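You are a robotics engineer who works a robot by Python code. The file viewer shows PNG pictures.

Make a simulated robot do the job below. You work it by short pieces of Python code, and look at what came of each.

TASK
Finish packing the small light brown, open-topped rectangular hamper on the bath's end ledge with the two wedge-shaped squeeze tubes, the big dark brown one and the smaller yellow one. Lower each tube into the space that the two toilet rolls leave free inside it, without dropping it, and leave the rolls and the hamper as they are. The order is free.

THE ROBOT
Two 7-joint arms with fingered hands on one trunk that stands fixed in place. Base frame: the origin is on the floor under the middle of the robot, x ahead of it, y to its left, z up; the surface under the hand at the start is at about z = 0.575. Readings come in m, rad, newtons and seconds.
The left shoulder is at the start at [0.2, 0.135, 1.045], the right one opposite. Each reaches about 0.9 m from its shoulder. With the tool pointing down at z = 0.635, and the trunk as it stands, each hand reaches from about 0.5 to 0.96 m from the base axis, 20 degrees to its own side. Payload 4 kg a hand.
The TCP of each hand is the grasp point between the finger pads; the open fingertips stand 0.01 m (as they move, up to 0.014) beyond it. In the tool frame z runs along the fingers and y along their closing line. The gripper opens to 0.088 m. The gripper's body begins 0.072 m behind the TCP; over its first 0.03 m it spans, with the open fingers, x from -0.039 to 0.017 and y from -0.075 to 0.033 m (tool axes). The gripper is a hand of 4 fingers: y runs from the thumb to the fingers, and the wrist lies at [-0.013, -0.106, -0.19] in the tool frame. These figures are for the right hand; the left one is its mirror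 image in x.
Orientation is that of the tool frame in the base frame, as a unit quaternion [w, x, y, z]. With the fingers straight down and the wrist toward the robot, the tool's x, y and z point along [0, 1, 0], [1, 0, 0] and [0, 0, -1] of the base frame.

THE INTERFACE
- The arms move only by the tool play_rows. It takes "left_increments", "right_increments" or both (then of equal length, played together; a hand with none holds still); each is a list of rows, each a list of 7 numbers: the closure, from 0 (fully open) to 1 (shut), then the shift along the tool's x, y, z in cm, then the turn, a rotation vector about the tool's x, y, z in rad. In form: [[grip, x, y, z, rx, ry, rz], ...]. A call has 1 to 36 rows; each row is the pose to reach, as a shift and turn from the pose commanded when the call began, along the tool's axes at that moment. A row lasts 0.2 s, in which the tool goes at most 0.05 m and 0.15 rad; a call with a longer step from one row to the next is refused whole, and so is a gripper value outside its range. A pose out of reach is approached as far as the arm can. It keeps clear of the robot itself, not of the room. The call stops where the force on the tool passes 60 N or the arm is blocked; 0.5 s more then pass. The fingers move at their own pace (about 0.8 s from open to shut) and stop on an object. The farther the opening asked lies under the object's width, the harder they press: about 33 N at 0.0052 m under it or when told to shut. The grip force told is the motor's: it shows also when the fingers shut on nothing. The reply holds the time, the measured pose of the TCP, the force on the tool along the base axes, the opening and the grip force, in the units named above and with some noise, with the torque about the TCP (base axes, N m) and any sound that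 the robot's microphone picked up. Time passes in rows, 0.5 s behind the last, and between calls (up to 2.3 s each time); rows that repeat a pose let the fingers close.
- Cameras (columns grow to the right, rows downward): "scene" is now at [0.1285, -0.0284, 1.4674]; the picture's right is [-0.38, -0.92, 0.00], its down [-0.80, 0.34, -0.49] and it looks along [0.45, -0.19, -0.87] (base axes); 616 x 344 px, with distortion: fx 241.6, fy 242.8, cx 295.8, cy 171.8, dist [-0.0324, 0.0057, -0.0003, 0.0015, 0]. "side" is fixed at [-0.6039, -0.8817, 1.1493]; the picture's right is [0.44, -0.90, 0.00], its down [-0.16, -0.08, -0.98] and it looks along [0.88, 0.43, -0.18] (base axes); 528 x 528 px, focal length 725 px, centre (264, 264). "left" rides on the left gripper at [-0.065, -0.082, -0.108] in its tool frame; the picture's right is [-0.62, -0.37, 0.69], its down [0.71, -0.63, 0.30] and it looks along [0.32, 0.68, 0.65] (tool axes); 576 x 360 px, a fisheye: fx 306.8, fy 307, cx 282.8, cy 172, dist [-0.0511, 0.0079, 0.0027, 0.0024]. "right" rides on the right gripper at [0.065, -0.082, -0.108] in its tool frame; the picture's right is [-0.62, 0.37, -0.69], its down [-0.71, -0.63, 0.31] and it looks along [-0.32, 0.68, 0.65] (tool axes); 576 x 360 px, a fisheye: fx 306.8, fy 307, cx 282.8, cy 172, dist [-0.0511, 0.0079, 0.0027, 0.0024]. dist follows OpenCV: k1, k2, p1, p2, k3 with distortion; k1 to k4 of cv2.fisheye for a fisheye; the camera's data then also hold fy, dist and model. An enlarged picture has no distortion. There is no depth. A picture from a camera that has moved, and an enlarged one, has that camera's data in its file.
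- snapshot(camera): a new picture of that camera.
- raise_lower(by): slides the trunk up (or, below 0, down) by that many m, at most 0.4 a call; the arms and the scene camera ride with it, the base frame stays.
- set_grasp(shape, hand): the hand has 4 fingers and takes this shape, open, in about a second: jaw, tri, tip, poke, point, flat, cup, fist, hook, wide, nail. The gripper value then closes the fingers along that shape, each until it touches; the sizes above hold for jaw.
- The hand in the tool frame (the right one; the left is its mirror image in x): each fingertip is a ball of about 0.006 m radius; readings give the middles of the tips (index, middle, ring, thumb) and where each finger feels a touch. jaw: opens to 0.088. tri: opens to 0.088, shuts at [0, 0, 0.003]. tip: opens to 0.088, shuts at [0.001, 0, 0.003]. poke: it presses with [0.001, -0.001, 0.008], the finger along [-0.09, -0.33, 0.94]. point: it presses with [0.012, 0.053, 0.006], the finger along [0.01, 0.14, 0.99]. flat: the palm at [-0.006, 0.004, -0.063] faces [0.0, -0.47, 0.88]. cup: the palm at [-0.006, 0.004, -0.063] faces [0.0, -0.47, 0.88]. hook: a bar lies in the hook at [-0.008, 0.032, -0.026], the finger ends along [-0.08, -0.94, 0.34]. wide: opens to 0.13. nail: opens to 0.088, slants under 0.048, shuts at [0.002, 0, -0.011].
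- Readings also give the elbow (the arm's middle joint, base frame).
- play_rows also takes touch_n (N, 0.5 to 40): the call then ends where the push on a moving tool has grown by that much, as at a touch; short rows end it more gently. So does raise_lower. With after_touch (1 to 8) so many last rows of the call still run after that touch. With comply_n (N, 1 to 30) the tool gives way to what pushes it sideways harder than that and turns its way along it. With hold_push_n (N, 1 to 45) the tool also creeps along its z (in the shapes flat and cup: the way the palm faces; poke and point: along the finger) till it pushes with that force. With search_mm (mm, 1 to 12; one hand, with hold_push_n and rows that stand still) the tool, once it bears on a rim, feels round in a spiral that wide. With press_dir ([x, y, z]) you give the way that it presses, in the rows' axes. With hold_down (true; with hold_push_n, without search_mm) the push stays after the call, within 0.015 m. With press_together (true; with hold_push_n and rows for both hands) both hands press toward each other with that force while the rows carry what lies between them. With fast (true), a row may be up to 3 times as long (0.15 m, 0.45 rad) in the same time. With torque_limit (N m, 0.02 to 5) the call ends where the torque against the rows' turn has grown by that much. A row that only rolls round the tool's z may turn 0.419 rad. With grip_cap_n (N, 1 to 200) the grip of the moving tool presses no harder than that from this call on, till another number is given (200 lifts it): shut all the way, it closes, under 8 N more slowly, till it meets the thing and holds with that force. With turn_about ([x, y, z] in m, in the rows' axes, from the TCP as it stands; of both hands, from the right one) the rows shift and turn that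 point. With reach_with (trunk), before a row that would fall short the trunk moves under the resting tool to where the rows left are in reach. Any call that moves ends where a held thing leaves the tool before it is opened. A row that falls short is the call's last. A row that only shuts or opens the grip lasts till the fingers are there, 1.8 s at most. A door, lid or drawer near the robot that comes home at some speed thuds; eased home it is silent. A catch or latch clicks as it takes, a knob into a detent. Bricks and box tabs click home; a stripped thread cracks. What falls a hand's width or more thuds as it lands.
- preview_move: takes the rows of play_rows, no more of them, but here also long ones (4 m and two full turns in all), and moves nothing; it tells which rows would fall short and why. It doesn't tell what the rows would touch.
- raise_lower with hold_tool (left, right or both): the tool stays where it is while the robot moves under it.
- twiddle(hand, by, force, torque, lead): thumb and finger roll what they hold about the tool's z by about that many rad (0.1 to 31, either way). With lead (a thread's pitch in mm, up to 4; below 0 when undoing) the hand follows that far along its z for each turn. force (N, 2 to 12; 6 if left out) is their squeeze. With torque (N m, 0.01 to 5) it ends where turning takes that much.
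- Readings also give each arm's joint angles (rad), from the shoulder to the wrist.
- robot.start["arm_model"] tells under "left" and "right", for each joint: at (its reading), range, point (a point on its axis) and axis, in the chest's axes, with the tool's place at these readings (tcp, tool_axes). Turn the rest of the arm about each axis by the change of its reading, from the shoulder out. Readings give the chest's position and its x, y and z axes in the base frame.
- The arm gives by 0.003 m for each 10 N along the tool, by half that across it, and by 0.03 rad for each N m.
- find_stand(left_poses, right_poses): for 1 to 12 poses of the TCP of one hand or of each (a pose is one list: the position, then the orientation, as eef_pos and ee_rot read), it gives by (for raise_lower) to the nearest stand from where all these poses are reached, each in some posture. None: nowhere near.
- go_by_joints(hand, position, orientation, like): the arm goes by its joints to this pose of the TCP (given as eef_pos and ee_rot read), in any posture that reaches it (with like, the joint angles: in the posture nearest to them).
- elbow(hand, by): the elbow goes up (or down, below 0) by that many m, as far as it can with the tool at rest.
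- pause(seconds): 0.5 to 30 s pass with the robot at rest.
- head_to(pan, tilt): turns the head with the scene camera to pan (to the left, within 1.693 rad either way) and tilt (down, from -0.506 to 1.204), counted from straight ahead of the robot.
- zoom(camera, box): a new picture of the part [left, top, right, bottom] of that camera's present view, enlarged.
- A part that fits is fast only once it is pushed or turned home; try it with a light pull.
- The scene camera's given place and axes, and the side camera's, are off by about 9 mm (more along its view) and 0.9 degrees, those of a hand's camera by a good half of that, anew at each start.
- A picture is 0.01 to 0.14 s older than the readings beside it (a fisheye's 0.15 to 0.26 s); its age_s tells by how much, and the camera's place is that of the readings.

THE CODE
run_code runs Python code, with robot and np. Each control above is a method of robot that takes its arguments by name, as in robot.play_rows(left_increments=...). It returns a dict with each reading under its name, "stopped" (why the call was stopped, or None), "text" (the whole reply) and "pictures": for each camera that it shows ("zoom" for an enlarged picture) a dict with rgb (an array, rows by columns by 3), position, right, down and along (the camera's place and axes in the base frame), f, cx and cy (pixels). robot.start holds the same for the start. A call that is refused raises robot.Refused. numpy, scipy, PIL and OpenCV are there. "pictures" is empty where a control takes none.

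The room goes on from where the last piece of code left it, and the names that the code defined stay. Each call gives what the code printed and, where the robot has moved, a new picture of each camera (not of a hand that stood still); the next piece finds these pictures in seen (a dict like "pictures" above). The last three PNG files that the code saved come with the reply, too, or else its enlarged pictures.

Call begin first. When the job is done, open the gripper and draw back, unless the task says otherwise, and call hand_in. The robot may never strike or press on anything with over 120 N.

Request:
begin()

```text
The code runs in /workdir/runs/start0.
t: 0.0
left_eef_pos: [0.6335, -0.0758, 1.0962]
left_ee_rot: [0.0, 0.707, 0.707, 0.0]
left_contact_force: [0.4, -0.1, 1.7]
left_moment: [0.0, 0.03, 0.03]
left_grip_width: 0.0874
left_grasp_force: 0.1
left_shape: jaw
left_fingertips: [[-0.0048, 0.0491, 0.0017], [0.0088, 0.0495, 0.003], [0.0235, 0.0506, 0.0], [-0.0003, -0.0499, 0.0012]]
left_joint angles: [-0.393, 0.122, 0.166, 1.92, -0.613, 0.62, 0.97]
left_elbow: [0.2717, 0.0993, 1.3976]
right_eef_pos: [0.4161, -0.5077, 1.0871]
right_ee_rot: [-0.001, 0.708, 0.707, -0.001]
right_contact_force: [-0.2, -0.7, -1.3]
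right_moment: [-0.02, 0.05, -0.03]
right_grip_width: 0.0876
right_grasp_force: 0.0
right_shape: jaw
right_fingertips: [[0.005, 0.0487, 0.0026], [-0.009, 0.05, 0.0035], [-0.0224, 0.0499, 0.0], [0.0003, -0.0498, 0.0012]]
right_joint angles: [1.173, 0.18, -0.138, 1.873, 0.766, 1.047, -1.689]
right_elbow: [0.2354, -0.2297, 1.3911]
trunk travel left (down, up): [-0.5, 0.27]
chest position: [0.2007, 0.0003, 1.0443]
chest axes: [[1.0, 0.0, -0.0011], [0.0, 1.0, 0.0004], [0.0011, -0.0004, 1.0]]
head pan, tilt: [-0.394, 1.056]
at 0 s; pictures: scene, right, left, side
```

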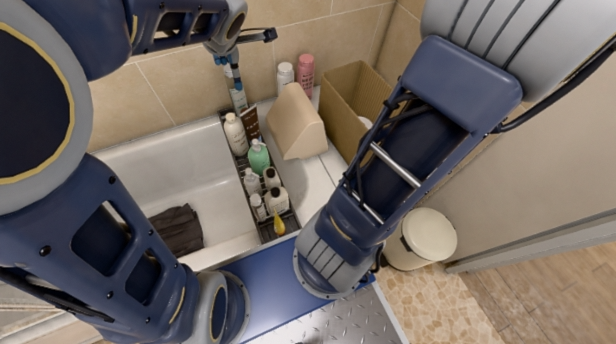

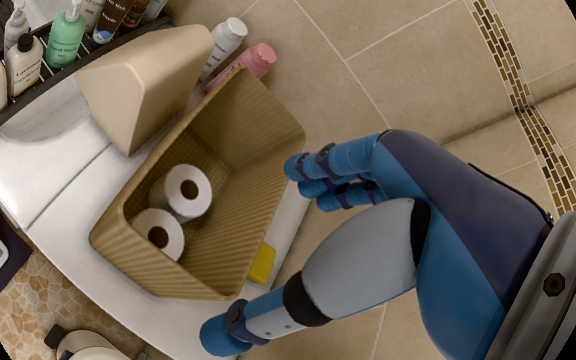

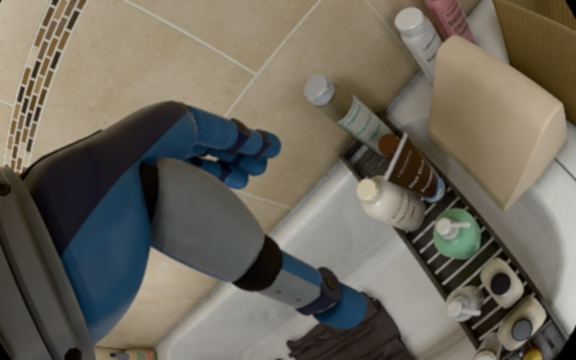

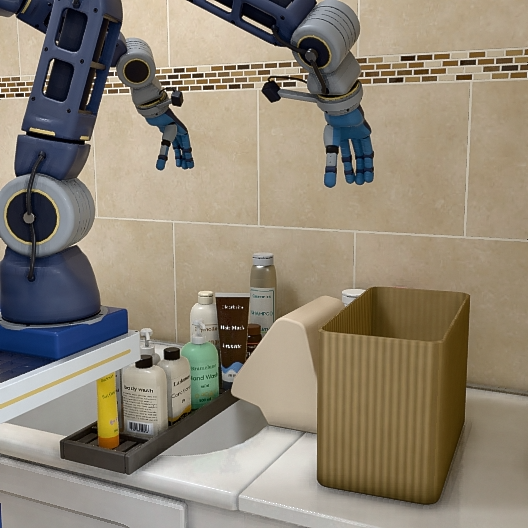

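```python
import numpy as np, cv2
from PIL import Image
print(robot.start.keys())
print(robot.start['arm_model'])
for k,v in robot.start['pictures'].items():
    print(k,{a:b for a,b in v.items() if a!='rgb'})
z1=robot.zoom(camera='scene',box=[200,70,350,250])
z2=robot.zoom(camera='side',box=[50,240,300,490])
z3=robot.zoom(camera='left',box=[300,60,576,360])
print(z1['text'])
for z in (z1,z2,z3):
    print({a:b for a,b in z['pictures']['zoom'].items() if a!='rgb'}, z['pictures']['zoom']['rgb'].shape)
```

```text
dict_keys(['stopped', 'text', 't', 'left_eef_pos', 'left_ee_rot', 'left_contact_force', 'left_moment', 'left_grip_width', 'left_grasp_force', 'left_shape', 'left_fingertips', 'left_joint angles', 'left_elbow', 'right_eef_pos', 'right_ee_rot', 'right_contact_force', 'right_moment', 'right_grip_width', 'right_grasp_force', 'right_shape', 'right_fingertips', 'right_joint angles', 'right_elbow', 'trunk travel left (down, up)', 'chest position', 'chest axes', 'head pan, tilt', 'pictures', 'arm_model'])
{'left': {'at': [-0.392, 0.12252, 0.16633, 1.91916, -0.61261, 0.62029, 0.96953], 'range': [[-2.16421, 2.16421], [-1.46608, 2.05949], [-2.56563, 2.56563], [0.03491, 2.56563], [-2.86234, 2.86234], [-2.00713, 2.00713], [-3.00197, 3.00197]], 'point': [[-0.001, 0.1354, -0.1495], [-0.0012, 0.1354, 0.0005], [0.0109, 0.1304, 0.1078], [0.0703, 0.0992, 0.3538], [0.1618, 0.0419, 0.3407], [0.3254, -0.0623, 0.2427], [0.3676, -0.0623, 0.1868]], 'axis': [[-0.0011, 0.0004, 1.0], [0.382, 0.9242, 0.0001], [-0.1119, 0.0463, -0.9926], [0.5286, 0.8486, -0.02], [-0.7528, 0.4795, 0.451], [0.6581, 0.5658, 0.4968], [-0.6027, 0.0003, 0.798]], 'slides': [False, False, False, False, False, False, False], 'tcp': [0.4315, -0.075, 0.053], 'tool_axes': [[0.0, 1.0, -0.0004], [1.0, 0.0, 0.0011], [0.0011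, -0.0004, -1.0]]}, 'right': {'at': [1.17373, 0.18064, -0.13718, 1.87221, 0.7669, 1.04667, -1.69018], 'range': [[-2.16421, 2.16421], [-1.46608, 2.05949], [-2.56563, 2.56563], [0.03491, 2.56563], [-2.86234, 2.86234], [-2.00713, 2.00713], [-3.00197, 3.00197]], 'point': [[-0.001, -0.1346, -0.1494], [-0.0012, -0.1346, 0.0006], [0.0062, -0.1524, 0.1069], [0.0327, -0.2293, 0.3486], [0.0603, -0.3336, 0.3342], [0.108, -0.5204, 0.234], [0.1502, -0.5204, 0.1781]], 'axis': [[0.0011, -0.0004, -1.0], [0.9222, 0.3868, 0.0009], [0.0683, -0.1652, 0.9839], [0.9656, 0.259, -0.0236], [0.2193, -0.8597, -0.4613], [0.7923, -0.119, 0.5985], [0.6027, -0.0002, -0.7979]], 'slides': [False, False, False, False, False, False, False], 'tcp': [0.2141, -0.5078, 0.0443], 'tool_axes': [[0.0, 1.0, -0.0002], [1.0, 0.0, 0.0012], [0.0012, -0.0002, -1.0]]}}
scene {'position': array([ 0.1285, -0.0284,  1.4674]), 'right': array([-3.848e-01, -9.230e-01,  1.000e-04]), 'down': array([-0.804 ,  0.3351, -0.4913]), 'along': array([ 0.4534, -0.1891, -0.871 ]), 'f': 241.6, 'cx': 295.8, 'cy': 171.8, 'fy': 242.8, 'dist': array([-0.0324,  0.0057, -0.0003,  0.0015,  0.    ]), 'model': 'radial', 'age_s': 0.083}
right {'position': array([ 0.3337, -0.4445,  1.1946]), 'right': array([ 0.3696, -0.6213,  0.6909]), 'down': array([-0.6302, -0.7141, -0.3049]), 'along': array([ 0.6828, -0.3227, -0.6554]), 'f': 306.8, 'cx': 282.8, 'cy': 172.0, 'fy': 307.0, 'dist': array([-0.0511,  0.0079,  0.0027,  0.0024]), 'model': 'fisheye', 'age_s': 0.229}
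left {'position': array([ 0.5522, -0.142 ,  1.2052]), 'right': array([-0.3685, -0.6213, -0.6915]), 'down': array([-0.6317,  0.7132, -0.3041]), 'along': array([ 0.6821,  0.3247, -0.6553]), 'f': 306.8, 'cx': 282.8, 'cy': 172.0, 'fy': 307.0, 'dist': array([-0.0511,  0.0079,  0.0027,  0.0024]), 'model': 'fisheye', 'age_s': 0.194}
side {'position': array([-0.6039, -0.8817,  1.1493]), 'right': array([ 0.4417, -0.8972,  0.    ]), 'down': array([-0.1571, -0.0774, -0.9845]), 'along': array([ 0.8833,  0.4348, -0.1752]), 'f': 725.3, 'cx': 264.0, 'cy': 264.0, 'age_s': 0.099}
1.91 times; it has an f, cx and cy of its own
{'position': array([ 0.1285, -0.0284,  1.4674]), 'right': array([-3.848e-01, -9.230e-01,  1.000e-04]), 'down': array([-0.804 ,  0.3351, -0.4913]), 'along': array([ 0.4534, -0.1891, -0.871 ]), 'f': 462.6, 'cx': 348.6, 'cy': 196.0, 'age_s': 0.083} (346, 616, 3)
{'position': array([-0.6039, -0.8817,  1.1493]), 'right': array([ 0.4417, -0.8972,  0.    ]), 'down': array([-0.1571, -0.0774, -0.9845]), 'along': array([ 0.8833,  0.4348, -0.1752]), 'f': 1531.9, 'cx': 452.0, 'cy': 50.7, 'age_s': 0.099} (528, 528, 3)
{'position': array([ 0.5522, -0.142 ,  1.2052]), 'right': array([-0.3685, -0.6213, -0.6915]), 'down': array([-0.6317,  0.7132, -0.3041]), 'along': array([ 0.6821,  0.3247, -0.6553]), 'f': 206.5, 'cx': 132.9, 'cy': 132.9, 'age_s': 0.194} (576, 576, 3)
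at 0 s; pictures: 002_zoom.png, 003_zoom.png, 004_zoom.png
```

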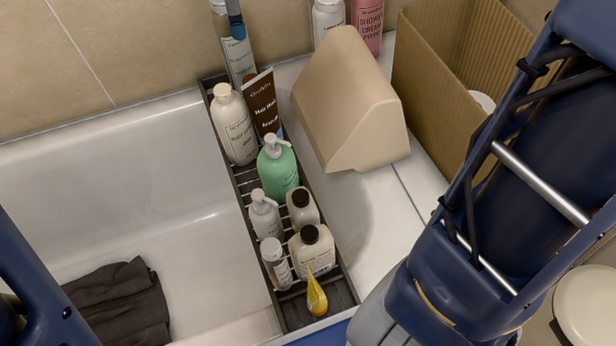

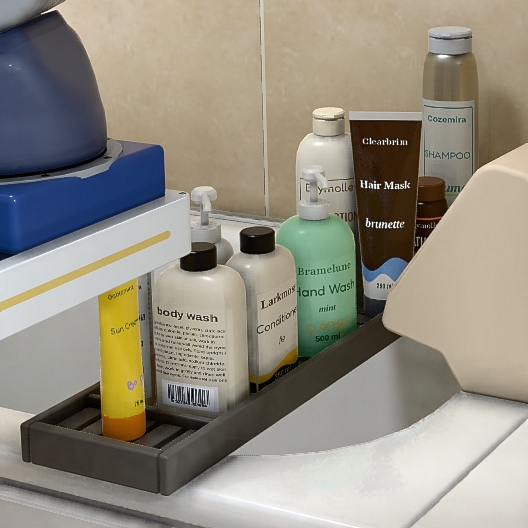

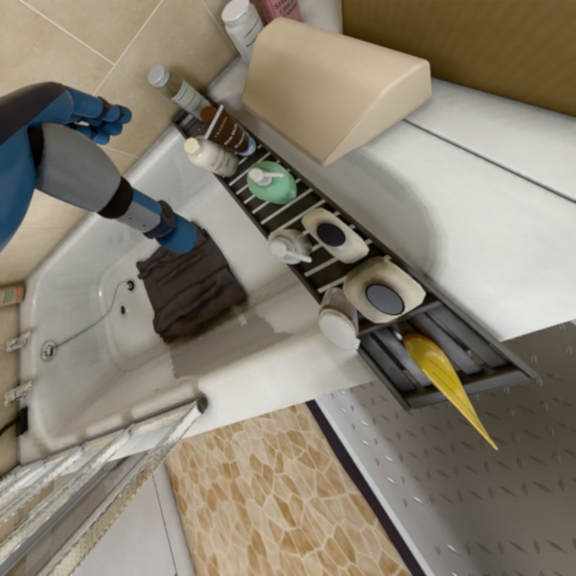

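```python
from scipy.spatial.transform import Rotation as Rot
def ray(c,u,v):
    fx=c['f']; fy=c.get('fy',fx)
    if c.get('model')=='fisheye':
        K=np.array([[fx,0,c['cx']],[0,fy,c['cy']],[0,0,1]])
        xd=(u-c['cx'])/fx; yd=(v-c['cy'])/fy
        td=np.hypot(xd,yd); k=c['dist']; t=td
        for _ in range(20):
            f=t*(1+k[0]*t**2+k[1]*t**4+k[2]*t**6+k[3]*t**8)-td
            df=1+3*k[0]*t**2+5*k[1]*t**4+7*k[2]*t**6+9*k[3]*t**8
            t-=f/df
        s=np.sin(t)/max(td,1e-9)
        d=np.array([xd*s,yd*s,np.cos(t)])
    elif 'dist' in c:
        K=np.array([[fx,0,c['cx']],[0,fy,c['cy']],[0,0,1]])
        p=cv2.undistortPoints(np.array([[[u,v]]],float),K,np.array(c['dist'],float))[0,0]
        d=np.array([p[0],p[1],1])
    else:
        d=np.array([(u-c['cx'])/fx,(v-c['cy'])/fy,1])
    w=d[0]*np.array(c['right'])+d[1]*np.array(c['down'])+d[2]*np.array(c['along'])
    return np.array(c['position']),w/np.linalg.norm(w)
def proj(c,P):
    P=np.array(P,float)-c['position']
    x,y,z=P@c['right'],P@c['down'],P@c['along']
    fx=c['f']; fy=c.get('fy',fx)
    if c.get('model')=='fisheye':
        r=np.hypot(x,y); t=np.arctan2(r,z); k=c['dist']
        td=t*(1+k[0]*t**2+k[1]*t**4+k[2]*t**6+k[3]*t**8)
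        return np.array([c['cx']+fx*td*x/r,c['cy']+fy*td*y/r])
    x/=z;y/=z
    if 'dist' in c:
        k1,k2,p1,p2,k3=c['dist']; r2=x*x+y*y; s=1+k1*r2+k2*r2*r2+k3*r2**3
        x,y=x*s+2*p1*x*y+p2*(r2+2*x*x), y*s+p1*(r2+2*y*y)+2*p2*x*y
    return np.array([c['cx']+fx*x,c['cy']+fy*y])
def tri(*obs):
    A=np.zeros((3,3));b=np.zeros(3);rs=[]
    for c,u,v in obs:
        o,d=ray(c,u,v); M=np.eye(3)-np.outer(d,d); A+=M;b+=M@o; rs.append((o,M))
    P=np.linalg.solve(A,b)
    return P.round(4),[round(float(np.linalg.norm(M@(P-o))),4) for o,M in rs]
def onz(c,u,v,z):
    o,d=ray(c,u,v); return (o+d*(z-o[2])/d[2]).round(4)
S0=robot.start['pictures']
Z1=z1['pictures']['zoom'];Z2=z2['pictures']['zoom'];Z3=z3['pictures']['zoom']
print('brown crimp L',tri((Z1,241,88),(Z2,350,112),(Z3,205,137)))
print('brown crimp R',tri((Z1,273,67),(Z2,422,113),(Z3,222,105)))
print('yellow base',tri((Z1,318,312),(Z2,124,438)))
print('green pump',tri((Z1,271,138),(Z2,311,171),(Z3,257,176)))
print('bodywash cap',tri((Z1,310,233),(Z2,199,246),(Z3,385,299)))
print('cond cap',tri((Z1,300,196),(Z2,257,231),(Z3,331,235)))
print('lotion cap',tri((Z1,222,89),(Z2,328,112),(Z3,191,146)))
print('shampoo cap',tri((Z2,450,31),(Z3,158,74)))
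print('hamper corners')
print(tri((S0['right'],91,238),(S0['side'],320,331)))
print(tri((S0['right'],236,299),(S0['side'],443,343)))
print(tri((S0['right'],305,135),(S0['side'],470,293)))
print(tri((S0['right'],243,68),(S0['side'],371,287),(S0['scene'],360,60)))
z4=robot.zoom(camera='right',box=[60,40,340,320])
z5=robot.zoom(camera='side',box=[280,260,528,528])
z6=robot.zoom(camera='left',box=[320,90,480,250])
Z4,Z5,Z6=[z['pictures']['zoom'] for z in (z4,z5,z6)]
```

```text
brown crimp L (array([ 0.7888, -0.0793,  0.7949]), [0.0086, 0.005, 0.0111])
brown crimp R (array([ 0.8144, -0.1526,  0.7975]), [0.0078, 0.0043, 0.0106])
yellow base (array([ 0.3803, -0.0732,  0.5869]), [0.0084, 0.0084])
green pump (array([ 0.6764, -0.0974,  0.7584]), [0.0051, 0.0041, 0.0073])
bodywash cap (array([ 0.4735, -0.1004,  0.7354]), [0.0066, 0.0038, 0.0058])
cond cap (array([ 0.5531, -0.1105,  0.7295]), [0.0066, 0.0035, 0.0068])
lotion cap (array([ 0.8028, -0.0432,  0.7893]), [0.0058, 0.0045, 0.0085])
shampoo cap (array([ 0.9691, -0.1125,  0.8652]), [0.0081, 0.0081])
hamper corners
(array([ 0.4047, -0.4671,  0.8491]), [0.0133, 0.0133])
(array([ 0.467 , -0.6565,  0.839 ]), [0.0001, 0.0001])
(array([ 0.8319, -0.6252,  0.8387]), [0.0044, 0.0044])
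(array([ 0.7042, -0.4702,  0.91  ]), [0.0338, 0.0458, 0.0529])
at 0 s; pictures: 005_zoom.png, 006_zoom.png, 007_zoom.png
```

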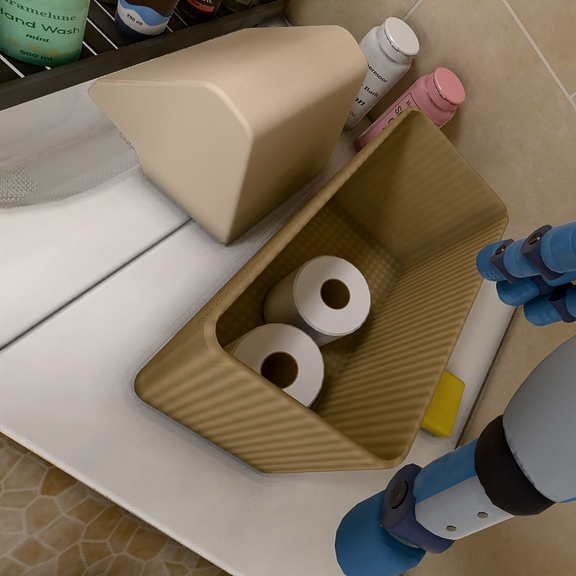

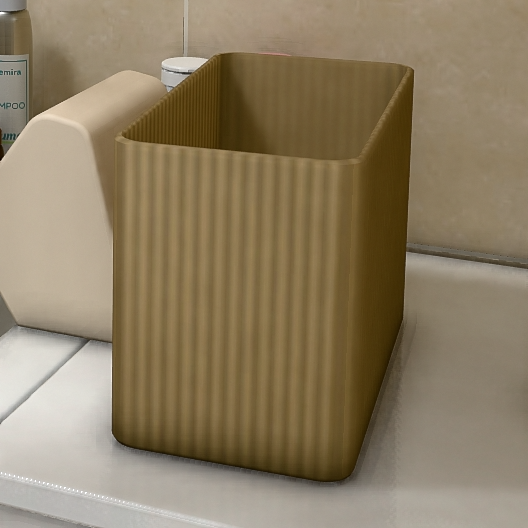

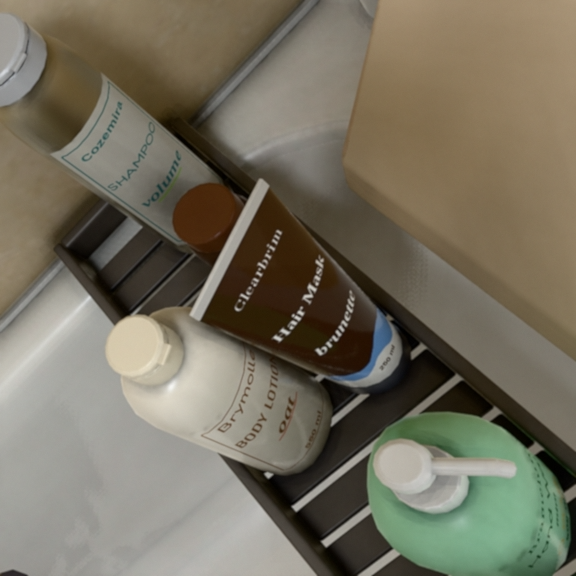

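```python
def q2R(q): return Rot.from_quat([q[1],q[2],q[3],q[0]]).as_matrix()
def R2q(R):
    q=Rot.from_matrix(R).as_quat(); return [float(q[3]),float(q[0]),float(q[1]),float(q[2])]
last=robot.start
CMD={h:(np.array(last[h+'_eef_pos']),q2R(last[h+'_ee_rot'])) for h in('left','right')}
GR={'left':0.0,'right':0.0}
Rdown=np.array([[0,1,0],[1,0,0],[0,0,-1.]]).T
def Rz(deg): return Rot.from_euler('z',deg,degrees=True).as_matrix()
def Rax(ax,deg): return Rot.from_rotvec(np.array(ax,float)/np.linalg.norm(ax)*np.radians(deg)).as_matrix()
def mkrows(h,wps,step=0.03,rstep=0.1,grip=None):
    p0,R0=CMD[h]; rows=[]; pa,Ra=p0,R0
    g=GR[h] if grip is None else grip
    for p,R in wps:
        p=np.array(p,float); R=Ra if R is None else R
        rv=Rot.from_matrix(Ra.T@R).as_rotvec()
        n=max(1,int(np.ceil(max(np.linalg.norm(p-pa)/step,np.linalg.norm(rv)/rstep))))
        for i in range(1,n+1):
            pi=pa+(p-pa)*i/n; Ri=Ra@Rot.from_rotvec(rv*i/n).as_matrix()
            rows.append([g]+list(100*R0.T@(pi-p0))+list(Rot.from_matrix(R0.T@Ri).as_rotvec()))
        pa,Ra=p,R
    return [[float(x) for x in r] for r in rows],(pa,Ra)
def show(r,h):
    print('t',r['t'],'stop',r['stopped'],h,'pos',r[h+'_eef_pos'],'rot',r[h+'_ee_rot'],'F',r[h+'_contact_force'],'M',r[h+'_moment'],'w',r[h+'_grip_width'],'gf',r[h+'_grasp_force'],'\n   q',r[h+'_joint angles'],'elbow',r[h+'_elbow'],'chest',r['chest position'])
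def sync(r,h): CMD[h]=(np.array(r[h+'_eef_pos']),q2R(r[h+'_ee_rot']))
def mv(h,wps,step=0.03,rstep=0.1,grip=None,hold=0,verbose=False,**kw):
    global last
    rows,end=mkrows(h,wps,step,rstep,grip)
    rows+= [rows[-1]]*hold
    assert len(rows)<=36,len(rows)
    r=robot.play_rows(**{h+'_increments':rows},**kw); last=r
    if grip is not None: GR[h]=grip
    err=np.linalg.norm(np.array(r[h+'_eef_pos'])-end[0]); rerr=np.linalg.norm(Rot.from_matrix(q2R(r[h+'_ee_rot']).T@end[1]).as_rotvec())
    if r['stopped'] or err>0.004 or rerr>0.03:
        sync(r,h); print('!! err',round(err,4),round(rerr,3)); verbose=True
    else: CMD[h]=end
    show(r,h)
    if verbose: print(r['text'])
    return r
def pv(h,wps,step=0.05,rstep=0.15):
    rows,end=mkrows(h,wps,step,rstep)
    r=robot.preview_move(**{h+'_increments':rows}); print(r['text']); return r
pv('right',[([0.62,-0.58,1.06],Rdown)])
r=mv('right',[([0.62,-0.58,1.06],Rdown)],verbose=True)
```

```text
every row is in reach
right fingertips at the last pose, as now bent (base frame): [[0.668, -0.575, 1.06], [0.669, -0.589, 1.059], [0.67, -0.603, 1.062], [0.569, -0.58, 1.061]]
t 2.7 stop None right pos [0.6194, -0.5805, 1.0622] rot [0.002, 0.707, 0.707, 0.0] F [-0.6, 0.0, -0.1] M [0.01, -0.01, 0.03] w 0.0876 gf 0.0 
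   q [0.927, 0.616, -0.075, 1.272, 0.707, 0.981, -1.306] elbow [0.3412, -0.3269, 1.3177] chest [0.2009, 0.0002, 1.0443]
t: 2.7
left_eef_pos: [0.6337, -0.0759, 1.0963]
left_ee_rot: [-0.001, 0.707, 0.707, 0.001]
left_contact_force: [0.9, -0.6, 0.1]
left_moment: [0.01, -0.03, 0.02]
left_grip_width: 0.0874
left_grasp_force: 0.1
left_shape: jaw
left_fingertips: [[-0.0048, 0.0491, 0.0017], [0.0088, 0.0495, 0.003], [0.0235, 0.0506, 0.0], [-0.0003, -0.0499, 0.0012]]
left_joint angles: [-0.393, 0.122, 0.168, 1.918, -0.611, 0.621, 0.969]
left_elbow: [0.2717, 0.0993, 1.3976]
right_eef_pos: [0.6194, -0.5805, 1.0622]
right_ee_rot: [0.002, 0.707, 0.707, 0.0]
right_contact_force: [-0.6, 0.0, -0.1]
right_moment: [0.01, -0.01, 0.03]
right_grip_width: 0.0876
right_grasp_force: 0.0
right_shape: jaw
right_fingertips: [[0.005, 0.0487, 0.0026], [-0.009, 0.05, 0.0035], [-0.0224, 0.0499, 0.0], [0.0003, -0.0498, 0.0012]]
right_joint angles: [0.927, 0.616, -0.075, 1.272, 0.707, 0.981, -1.306]
right_elbow: [0.3412, -0.3269, 1.3177]
right joints allow a turn about the tool's z of: [1.92, -0.873]
trunk travel left (down, up): [-0.5, 0.27]
chest position: [0.2009, 0.0002, 1.0443]
chest axes: [[1.0, 0.0, -0.0013], [0.0, 1.0, 0.0005], [0.0013, -0.0005, 1.0]]
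head pan, tilt: [-0.394, 1.056]
at 3 s; pictures: scene, right, side
```

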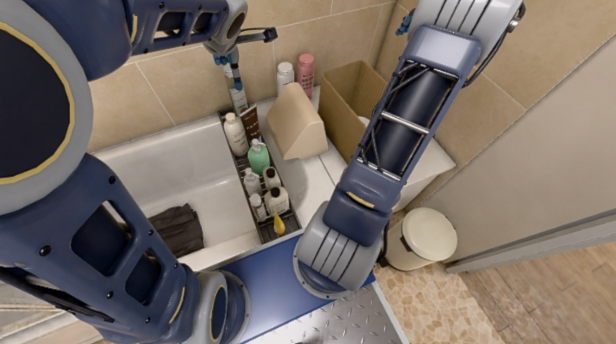

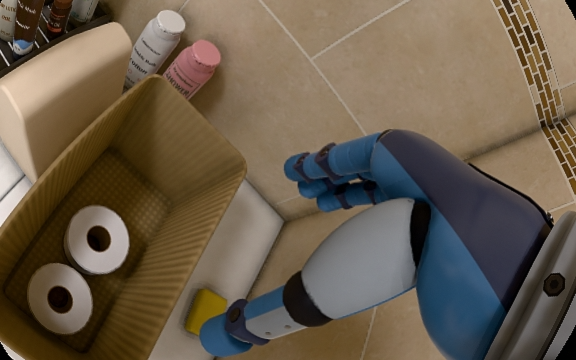

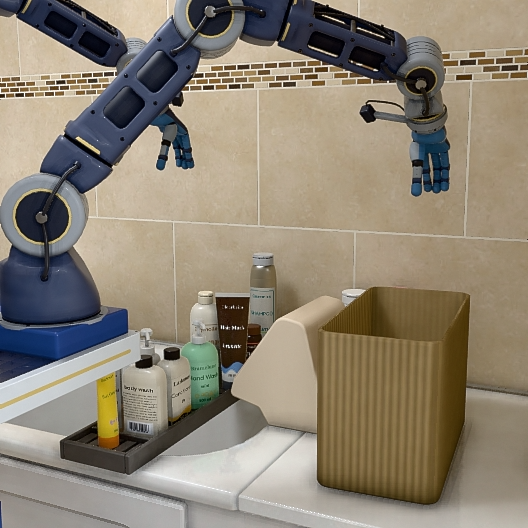

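```python
A1=seen['right']
ZA=robot.zoom(camera='right',box=[0,50,280,360])['pictures']['zoom']
print({a:b for a,b in ZA.items() if a!='rgb'})
pv('right',[([0.78,-0.60,1.03],Rdown)])
r=mv('right',[([0.78,-0.60,1.03],Rdown)])
ZB=robot.zoom(camera='right',box=[0,50,280,360])['pictures']['zoom']
print({a:b for a,b in ZB.items() if a!='rgb'})
```

```text
{'position': array([ 0.5368, -0.5169,  1.1698]), 'right': array([ 0.3663, -0.6207,  0.6932]), 'down': array([-0.6285, -0.7145, -0.3075]), 'along': array([ 0.6861, -0.323 , -0.6518]), 'f': 203.8, 'cx': 436.8, 'cy': 138.8, 'age_s': 0.218}
right hand would fall short: row 4 (row 4: the arm is stretched; short by 0.014 m and 0.0 rad; the last pose is in reach with the trunk moved by 0.05 m; with reach_with the robot looks for a place from which the rows are in reach)
right fingertips at the last pose, as now bent (base frame): [[0.829, -0.595, 1.03], [0.83, -0.609, 1.029], [0.83, -0.623, 1.032], [0.73, -0.6, 1.031]]
!! err 0.0151 0.003
t 4.3 stop None right pos [0.7655, -0.5981, 1.0337] rot [0.001, 0.707, 0.707, -0.001] F [0.7, 0.3, 0.0] M [0.0, -0.01, -0.01] w 0.0876 gf 0.0 
   q [0.791, 1.211, -0.138, 0.201, 0.609, 1.288, -0.85] elbow [0.4412, -0.3863, 1.1373] chest [0.2011, 0.0001, 1.0443]
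t: 4.3
left_eef_pos: [0.6337, -0.0759, 1.0966]
left_ee_rot: [0.0, 0.707, 0.707, 0.0]
left_contact_force: [-0.1, -0.2, 0.1]
left_moment: [-0.02, 0.01, -0.02]
left_grip_width: 0.0874
left_grasp_force: 0.2
left_shape: jaw
left_fingertips: [[-0.0048, 0.0491, 0.0017], [0.0088, 0.0495, 0.003], [0.0235, 0.0506, 0.0], [-0.0003, -0.0499, 0.0012]]
left_joint angles: [-0.391, 0.122, 0.168, 1.918, -0.611, 0.621, 0.969]
left_elbow: [0.2717, 0.0993, 1.3976]
right_eef_pos: [0.7655, -0.5981, 1.0337]
right_ee_rot: [0.001, 0.707, 0.707, -0.001]
right_contact_force: [0.7, 0.3, 0.0]
right_moment: [0.0, -0.01, -0.01]
right_grip_width: 0.0876
right_grasp_force: 0.0
right_shape: jaw
right_fingertips: [[0.005, 0.0487, 0.0026], [-0.009, 0.05, 0.0035], [-0.0224, 0.0499, 0.0], [0.0003, -0.0498, 0.0012]]
right_joint angles: [0.791, 1.211, -0.138, 0.201, 0.609, 1.288, -0.85]
right_elbow: [0.4412, -0.3863, 1.1373]
right hand out of reach, approached as far as the arm can: row 6 (row 6: the arm is stretched; short by 0.014 m and 0.0 rad)
right joints allow a turn about the tool's z of: [0.0, 0.0]
trunk travel left (down, up): [-0.5, 0.27]
chest position: [0.2011, 0.0001, 1.0443]
chest axes: [[1.0, 0.0, -0.0015], [0.0, 1.0, 0.0006], [0.0015, -0.0006, 1.0]]
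head pan, tilt: [-0.394, 1.056]
{'position': array([ 0.682 , -0.5335,  1.141 ]), 'right': array([ 0.3692, -0.6206,  0.6917]), 'down': array([-0.6293, -0.7147, -0.3054]), 'along': array([ 0.6839, -0.3226, -0.6544]), 'f': 203.8, 'cx': 436.8, 'cy': 138.8, 'age_s': 0.218}
at 4 s; pictures: scene, right, side, 011_zoom.png, 014_zoom.png
```

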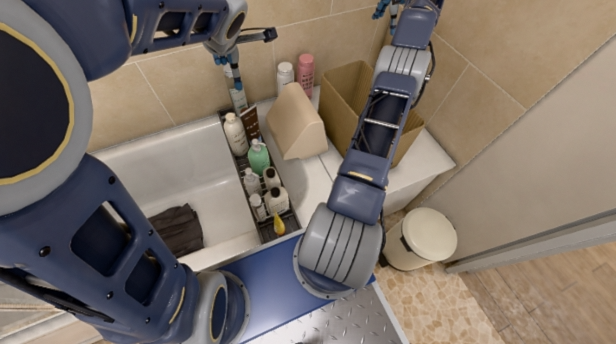

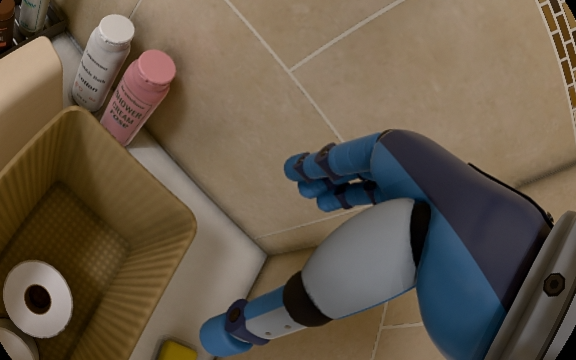

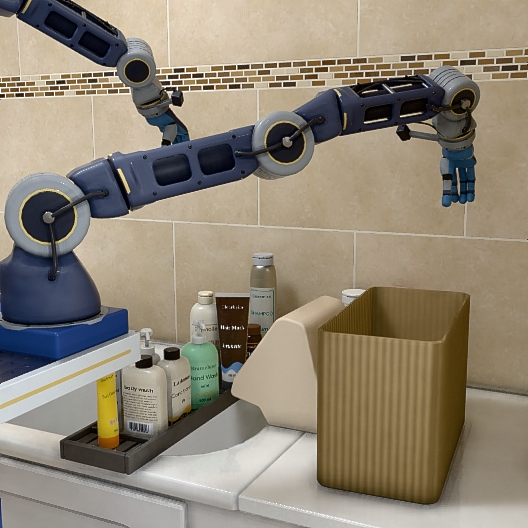

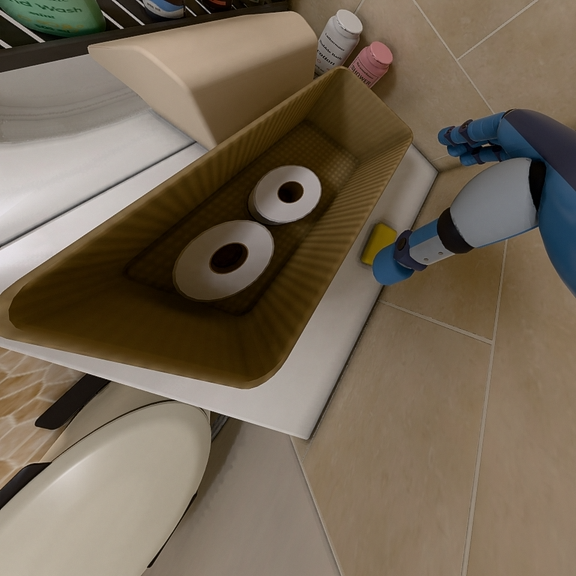

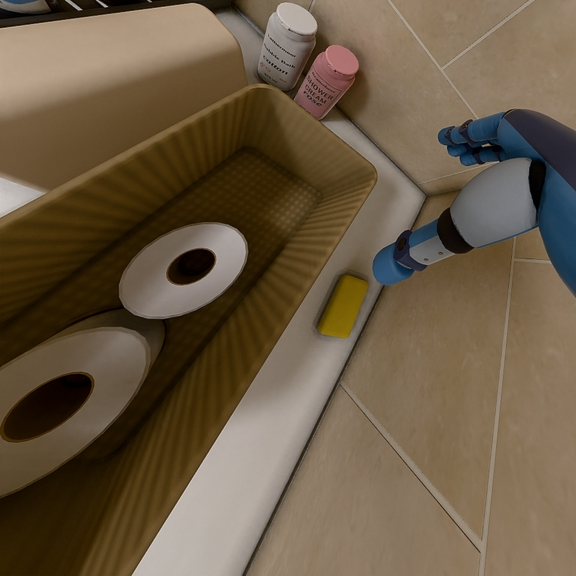

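```python
A2=seen['right']; A0=S0['right']
print('roll far',tri((A0,189,189),(A1,98,239),(A2,37,299)), tri((Z4,335,294),(ZA,290,192),(ZB,191,266)))
print('roll near',tri((A0,158,237),(A1,59,300)), tri((Z4,279,369),(ZA,229,258),(ZB,47,406)))
print('rim far left',tri((Z4,413,110),(ZA,342,68),(ZB,262,85)))
print('rim far right',tri((Z4,507,216),(ZA,412,137),(ZB,376,174)))
print('floor far left',tri((ZA,306,121),(ZB,247,147)))
print('floor far right',tri((ZA,360,162),(ZB,322,194)))
def projN(c,P):
    P=P-c['position']; x,y,z=P@c['right'],P@c['down'],P@c['along']
    fx=c['f']; fy=c.get('fy',fx)
    if c.get('model')=='fisheye':
        r=np.hypot(x,y); t=np.arctan2(r,z); k=c['dist']
        td=t*(1+k[0]*t**2+k[1]*t**4+k[2]*t**6+k[3]*t**8)
        return c['cx']+fx*td*x/r,c['cy']+fy*td*y/r
    bad=z<=0; x=x/z;y=y/z
    if 'dist' in c:
        k1,k2,p1,p2,k3=c['dist']; r2=x*x+y*y; s=1+k1*r2+k2*r2*r2+k3*r2**3
        x,y=x*s+2*p1*x*y+p2*(r2+2*x*x), y*s+p1*(r2+2*y*y)+2*p2*x*y
    u,v=c['cx']+fx*x,c['cy']+fy*y; u[bad]=-9
    return u,v
def ortho(c,z,xr,yr,res=0.001,grid=0.05,gain=1.0):
    xs=np.arange(xr[1],xr[0],-res); ys=np.arange(yr[1],yr[0],-res)
    X,Y=np.meshgrid(xs,ys,indexing='ij'); P=np.stack([X,Y,np.full_like(X,z)],-1)
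    u,v=projN(c,P)
    im=cv2.remap(np.ascontiguousarray(c['rgb']),u.astype('f4'),v.astype('f4'),cv2.INTER_CUBIC)
    im=np.clip(255*(im/255.)**(1/gain),0,255).astype('u1')
    ov=im.copy()
    for x in np.arange(np.ceil(xr[0]/grid)*grid,xr[1],grid):
        i=int(round((xr[1]-x)/res)); cv2.line(ov,(0,i),(im.shape[1],i),(0,255,255),1); cv2.putText(im,'%.2f'%x,(0,i-2),0,0.35,(255,0,0),1); cv2.putText(ov,'%.2f'%x,(0,i-2),0,0.35,(255,0,0),1)
    for y in np.arange(np.ceil(yr[0]/grid)*grid,yr[1],grid):
        j=int(round((yr[1]-y)/res)); cv2.line(ov,(j,0),(j,im.shape[0]),(0,255,255),1); cv2.putText(im,'%.2f'%y,(j+1,10),0,0.35,(255,0,0),1); cv2.putText(ov,'%.2f'%y,(j+1,10),0,0.35,(255,0,0),1)
    return cv2.addWeighted(im,0.7,ov,0.3,0)
Image.fromarray(np.hstack([ortho(c,0.842,(0.38,0.92),(-0.72,-0.38),gain=1.3) for c in (Z4,ZA,ZB)])).save('o1.png')
Image.fromarray(np.hstack([ortho(c,0.58,(0.38,0.92),(-0.72,-0.38),gain=1.5) for c in (Z4,ZA,ZB)])).save('o2.png')
Image.fromarray(np.hstack([ortho(c,0.68,(0.38,0.92),(-0.72,-0.38),gain=1.5) for c in (Z4,ZA,ZB)])).save('o3.png')
```

```text
roll far (array([ 0.64  , -0.5405,  0.6782]), [0.0003, 0.0013, 0.0016]) (array([ 0.6393, -0.5412,  0.6788]), [0.0017, 0.0007, 0.0022])
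roll near (array([ 0.5187, -0.5499,  0.6831]), [0.0003, 0.0003]) (array([ 0.519 , -0.5494,  0.6835]), [0.0005, 0.0017, 0.002])
rim far left (array([ 0.8228, -0.4318,  0.8303]), [0.0034, 0.0018, 0.0042])
rim far right (array([ 0.8422, -0.6282,  0.8248]), [0.0021, 0.0024, 0.0044])
floor far left (array([ 0.816 , -0.4388,  0.5806]), [0.0022, 0.0022])
floor far right (array([ 0.834 , -0.6198,  0.579 ]), [0.0032, 0.0032])
at 4 s; pictures: o1.png, o2.png, o3.png
```

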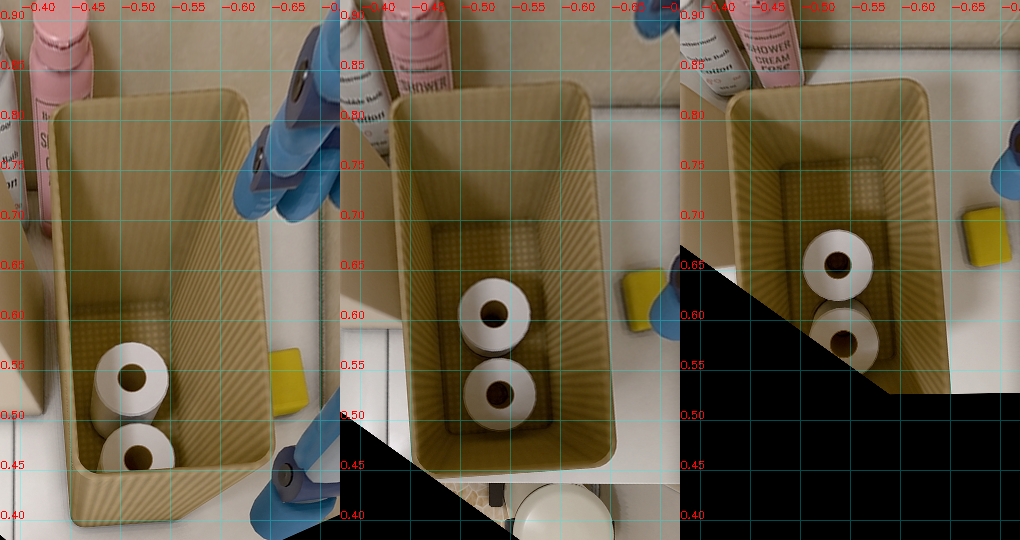

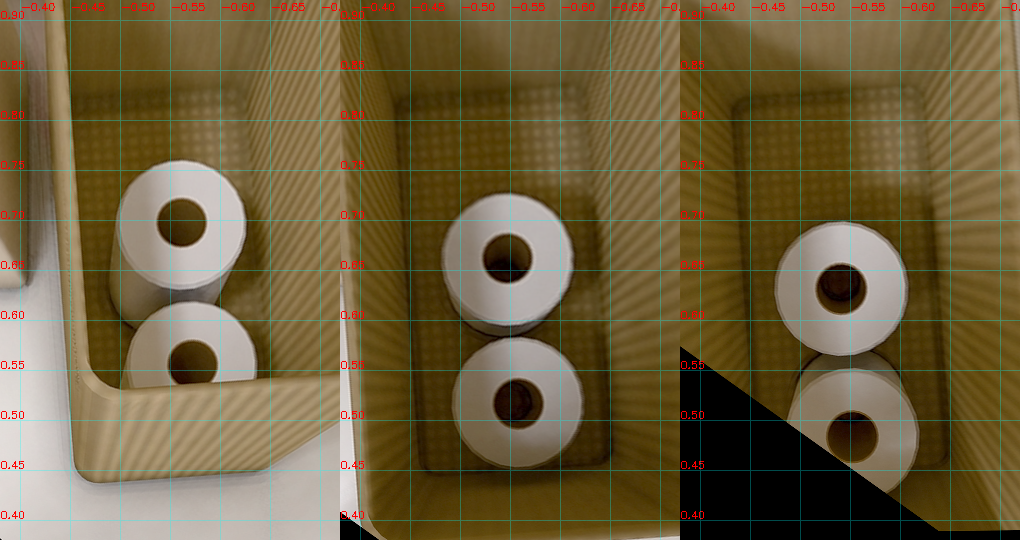

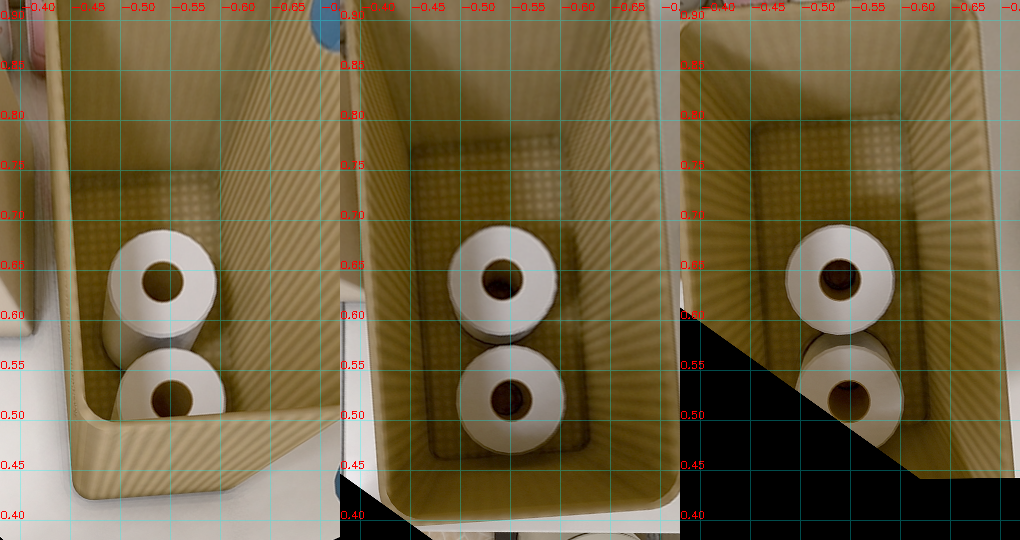

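```python
r=mv('right',[([0.58,-0.56,1.06],Rdown)])
L0=S0['left']
print('plate corner', tri((S0['scene'],376,279),(S0['side'],140,333)))
pv('left',[([0.78,0.02,1.03],Rdown)])
r=mv('left',[([0.78,0.02,1.03],Rdown)])
L1=robot.snapshot(camera='left')['pictures']['left']
print(proj(L1,[0.8,-0.115,0.79]),proj(L1,[0.8,-0.115,0.6]),proj(L1,[0.38,-0.07,0.74]))
u,v=proj(L1,[0.8,-0.115,0.73])
ZL1=robot.zoom(camera='left',box=[int(u-80),int(v-80),int(u+80),int(v+80)])['pictures']['zoom']
```

```text
t 6.4 stop None right pos [0.5815, -0.5599, 1.0607] rot [0.002, 0.707, 0.707, 0.002] F [-0.7, 0.8, -0.1] M [-0.01, -0.03, 0.01] w 0.0876 gf 0.0 
   q [0.979, 0.508, -0.052, 1.471, 0.737, 0.929, -1.405] elbow [0.3131, -0.3081, 1.3454] chest [0.2015, -0.0001, 1.0461]
plate corner (array([ 0.1449, -0.2652,  0.8711]), [0.0563, 0.0563])
every row is in reach
left fingertips at the last pose, as now bent (base frame): [[0.828, 0.015, 1.029], [0.829, 0.029, 1.028], [0.829, 0.043, 1.031], [0.729, 0.02, 1.03]]
t 9.0 stop None left pos [0.7784, 0.0188, 1.0305] rot [0.0, 0.707, 0.707, 0.0] F [0.6, 0.5, 0.2] M [0.0, 0.01, -0.02] w 0.0874 gf 0.1 
   q [-0.098, 0.452, 0.157, 1.665, -0.485, 0.436, 0.597] elbow [0.387, 0.1132, 1.3552] chest [0.2018, -0.0001, 1.0461]
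[501.29505821 165.11510578] [508.4036291  201.55656325] [657.52606395 450.19034899]
Traceback (most recent call last):
  File "code6", line 10, in <module>
    ZL1=robot.zoom(camera='left',box=[int(u-80),int(v-80),int(u+80),int(v+80)])['pictures']['zoom']
        ~~~~~~~~~~^^^^^^^^^^^^^^^^^^^^^^^^^^^^^^^^^^^^^^^^^^^^^^^^^^^^^^^^^^^^^
Refused: 584 is not a number from 0 to 576
at 9 s; pictures: scene, right, left, side
```

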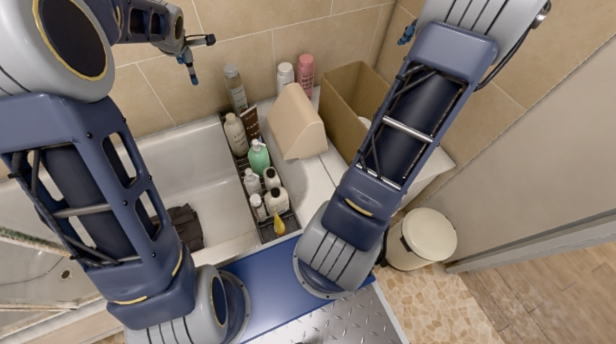

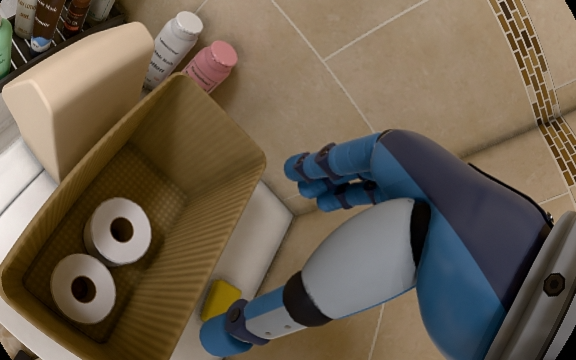

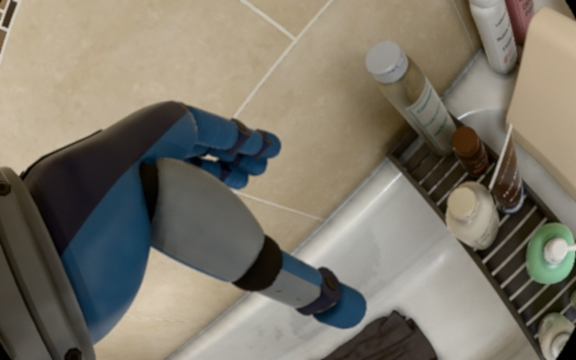

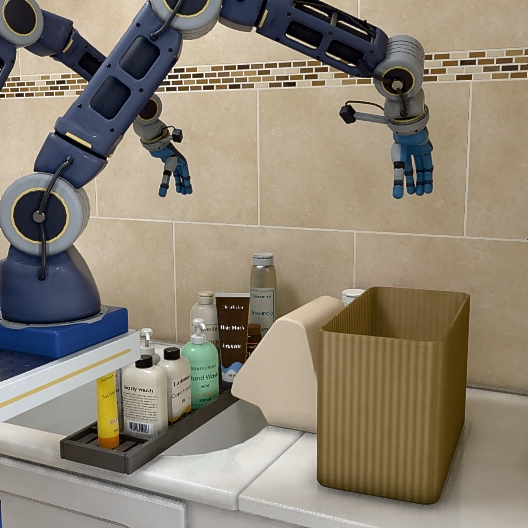

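```python
SZ={'left':(576,360),'right':(576,360),'scene':(616,344),'side':(528,528)}
def zm(cam,P,half=70,name=None):
    c=robot.snapshot(camera=cam)['pictures'][cam]
    u,v=proj(c,P); W,H=SZ[cam]
    u=min(max(u,half),W-half); v=min(max(v,half),H-half)
    z=robot.zoom(camera=cam,box=[int(u-half),int(v-half),int(u+half),int(v+half)])['pictures']['zoom']
    if name: Image.fromarray(z['rgb']).save(name)
    return z
ZL1=zm('left',[0.8,-0.115,0.73],70,'a.png')
Rl=Rax([0,1,0],25)@Rdown
print(Rl[:,2])
pv('left',[([0.56,0.03,1.0],Rl)])
ZS=zm('side',[0.75,-0.1,0.73],70,'b.png')
```

```text
[-0.42261826  0.         -0.90630779]
every row is in reach
left fingertips at the last pose, as now bent (base frame): [[0.603, 0.025, 0.978], [0.603, 0.039, 0.977], [0.605, 0.053, 0.98], [0.513, 0.03, 1.021]]
at 9 s; pictures: scene, side, a.png, b.png
```

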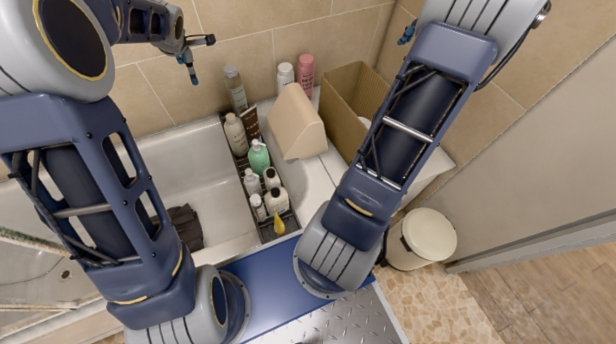

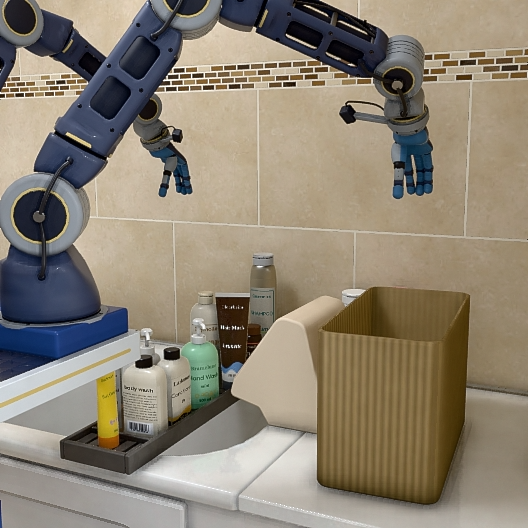

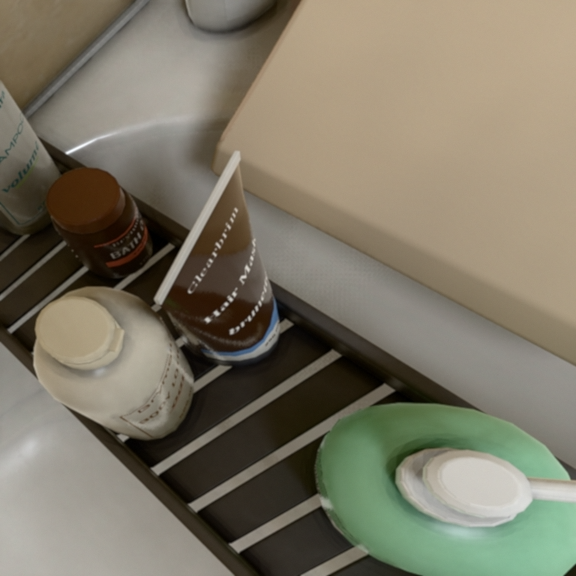

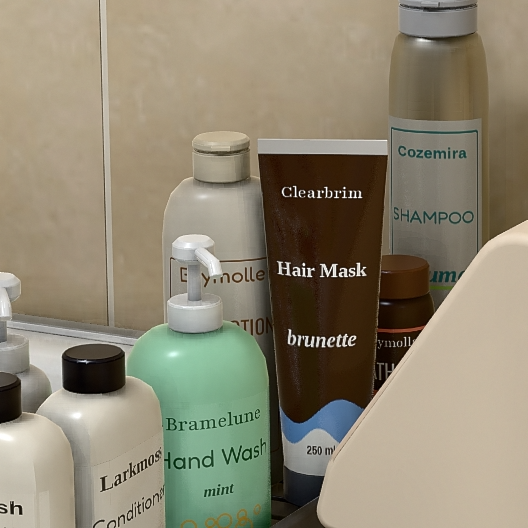

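```python
print('crimp L',tri((Z6,195,317),(ZL1,158,302)), tri((Z6,195,317),(ZL1,158,302),(ZS,258,139)))
print('crimp R',tri((Z6,263,181),(ZL1,238,153)), tri((Z6,263,181),(ZL1,238,153),(ZS,388,141)))
print('lotion',tri((Z6,135,343),(ZL1,72,328),(ZS,221,137)))
print('oil',tri((Z6,205,213),(ZL1,83,196),(ZS,403,261)))
r=mv('left',[([0.56,0.03,1.0],Rl)])
ZY1=zm('left',[0.38,-0.075,0.68],70,'a.png')
ZY0=zm('scene',[0.38,-0.075,0.68],35,'b.png')
ZYS=zm('side',[0.38,-0.075,0.68],70,'c.png')
```

```text
crimp L (array([ 0.7892, -0.0854,  0.8031]), [0.0016, 0.0016]) (array([ 0.7881, -0.0823,  0.8   ]), [0.0054, 0.0023, 0.0076])
crimp R (array([ 0.8175, -0.1582,  0.8056]), [0.001, 0.001]) (array([ 0.8164, -0.1554,  0.802 ]), [0.0051, 0.0032, 0.0082])
lotion (array([ 0.8053, -0.0473,  0.7943]), [0.0061, 0.0024, 0.0084])
oil (array([ 0.8976, -0.1215,  0.7033]), [0.004, 0.0018, 0.0058])
t 11.1 stop None left pos [0.5588, 0.031, 1.0024] rot [-0.154, 0.689, 0.691, -0.154] F [0.2, -0.1, 0.1] M [0.0, 0.0, -0.03] w 0.0874 gf 0.2 
   q [0.024, 0.145, 0.309, 2.135, -0.161, 0.675, 0.393] elbow [0.288, 0.126, 1.3986] chest [0.2017, -0.0001, 1.0461]
at 11 s; pictures: scene, left, side, a.png, b.png, c.png
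```

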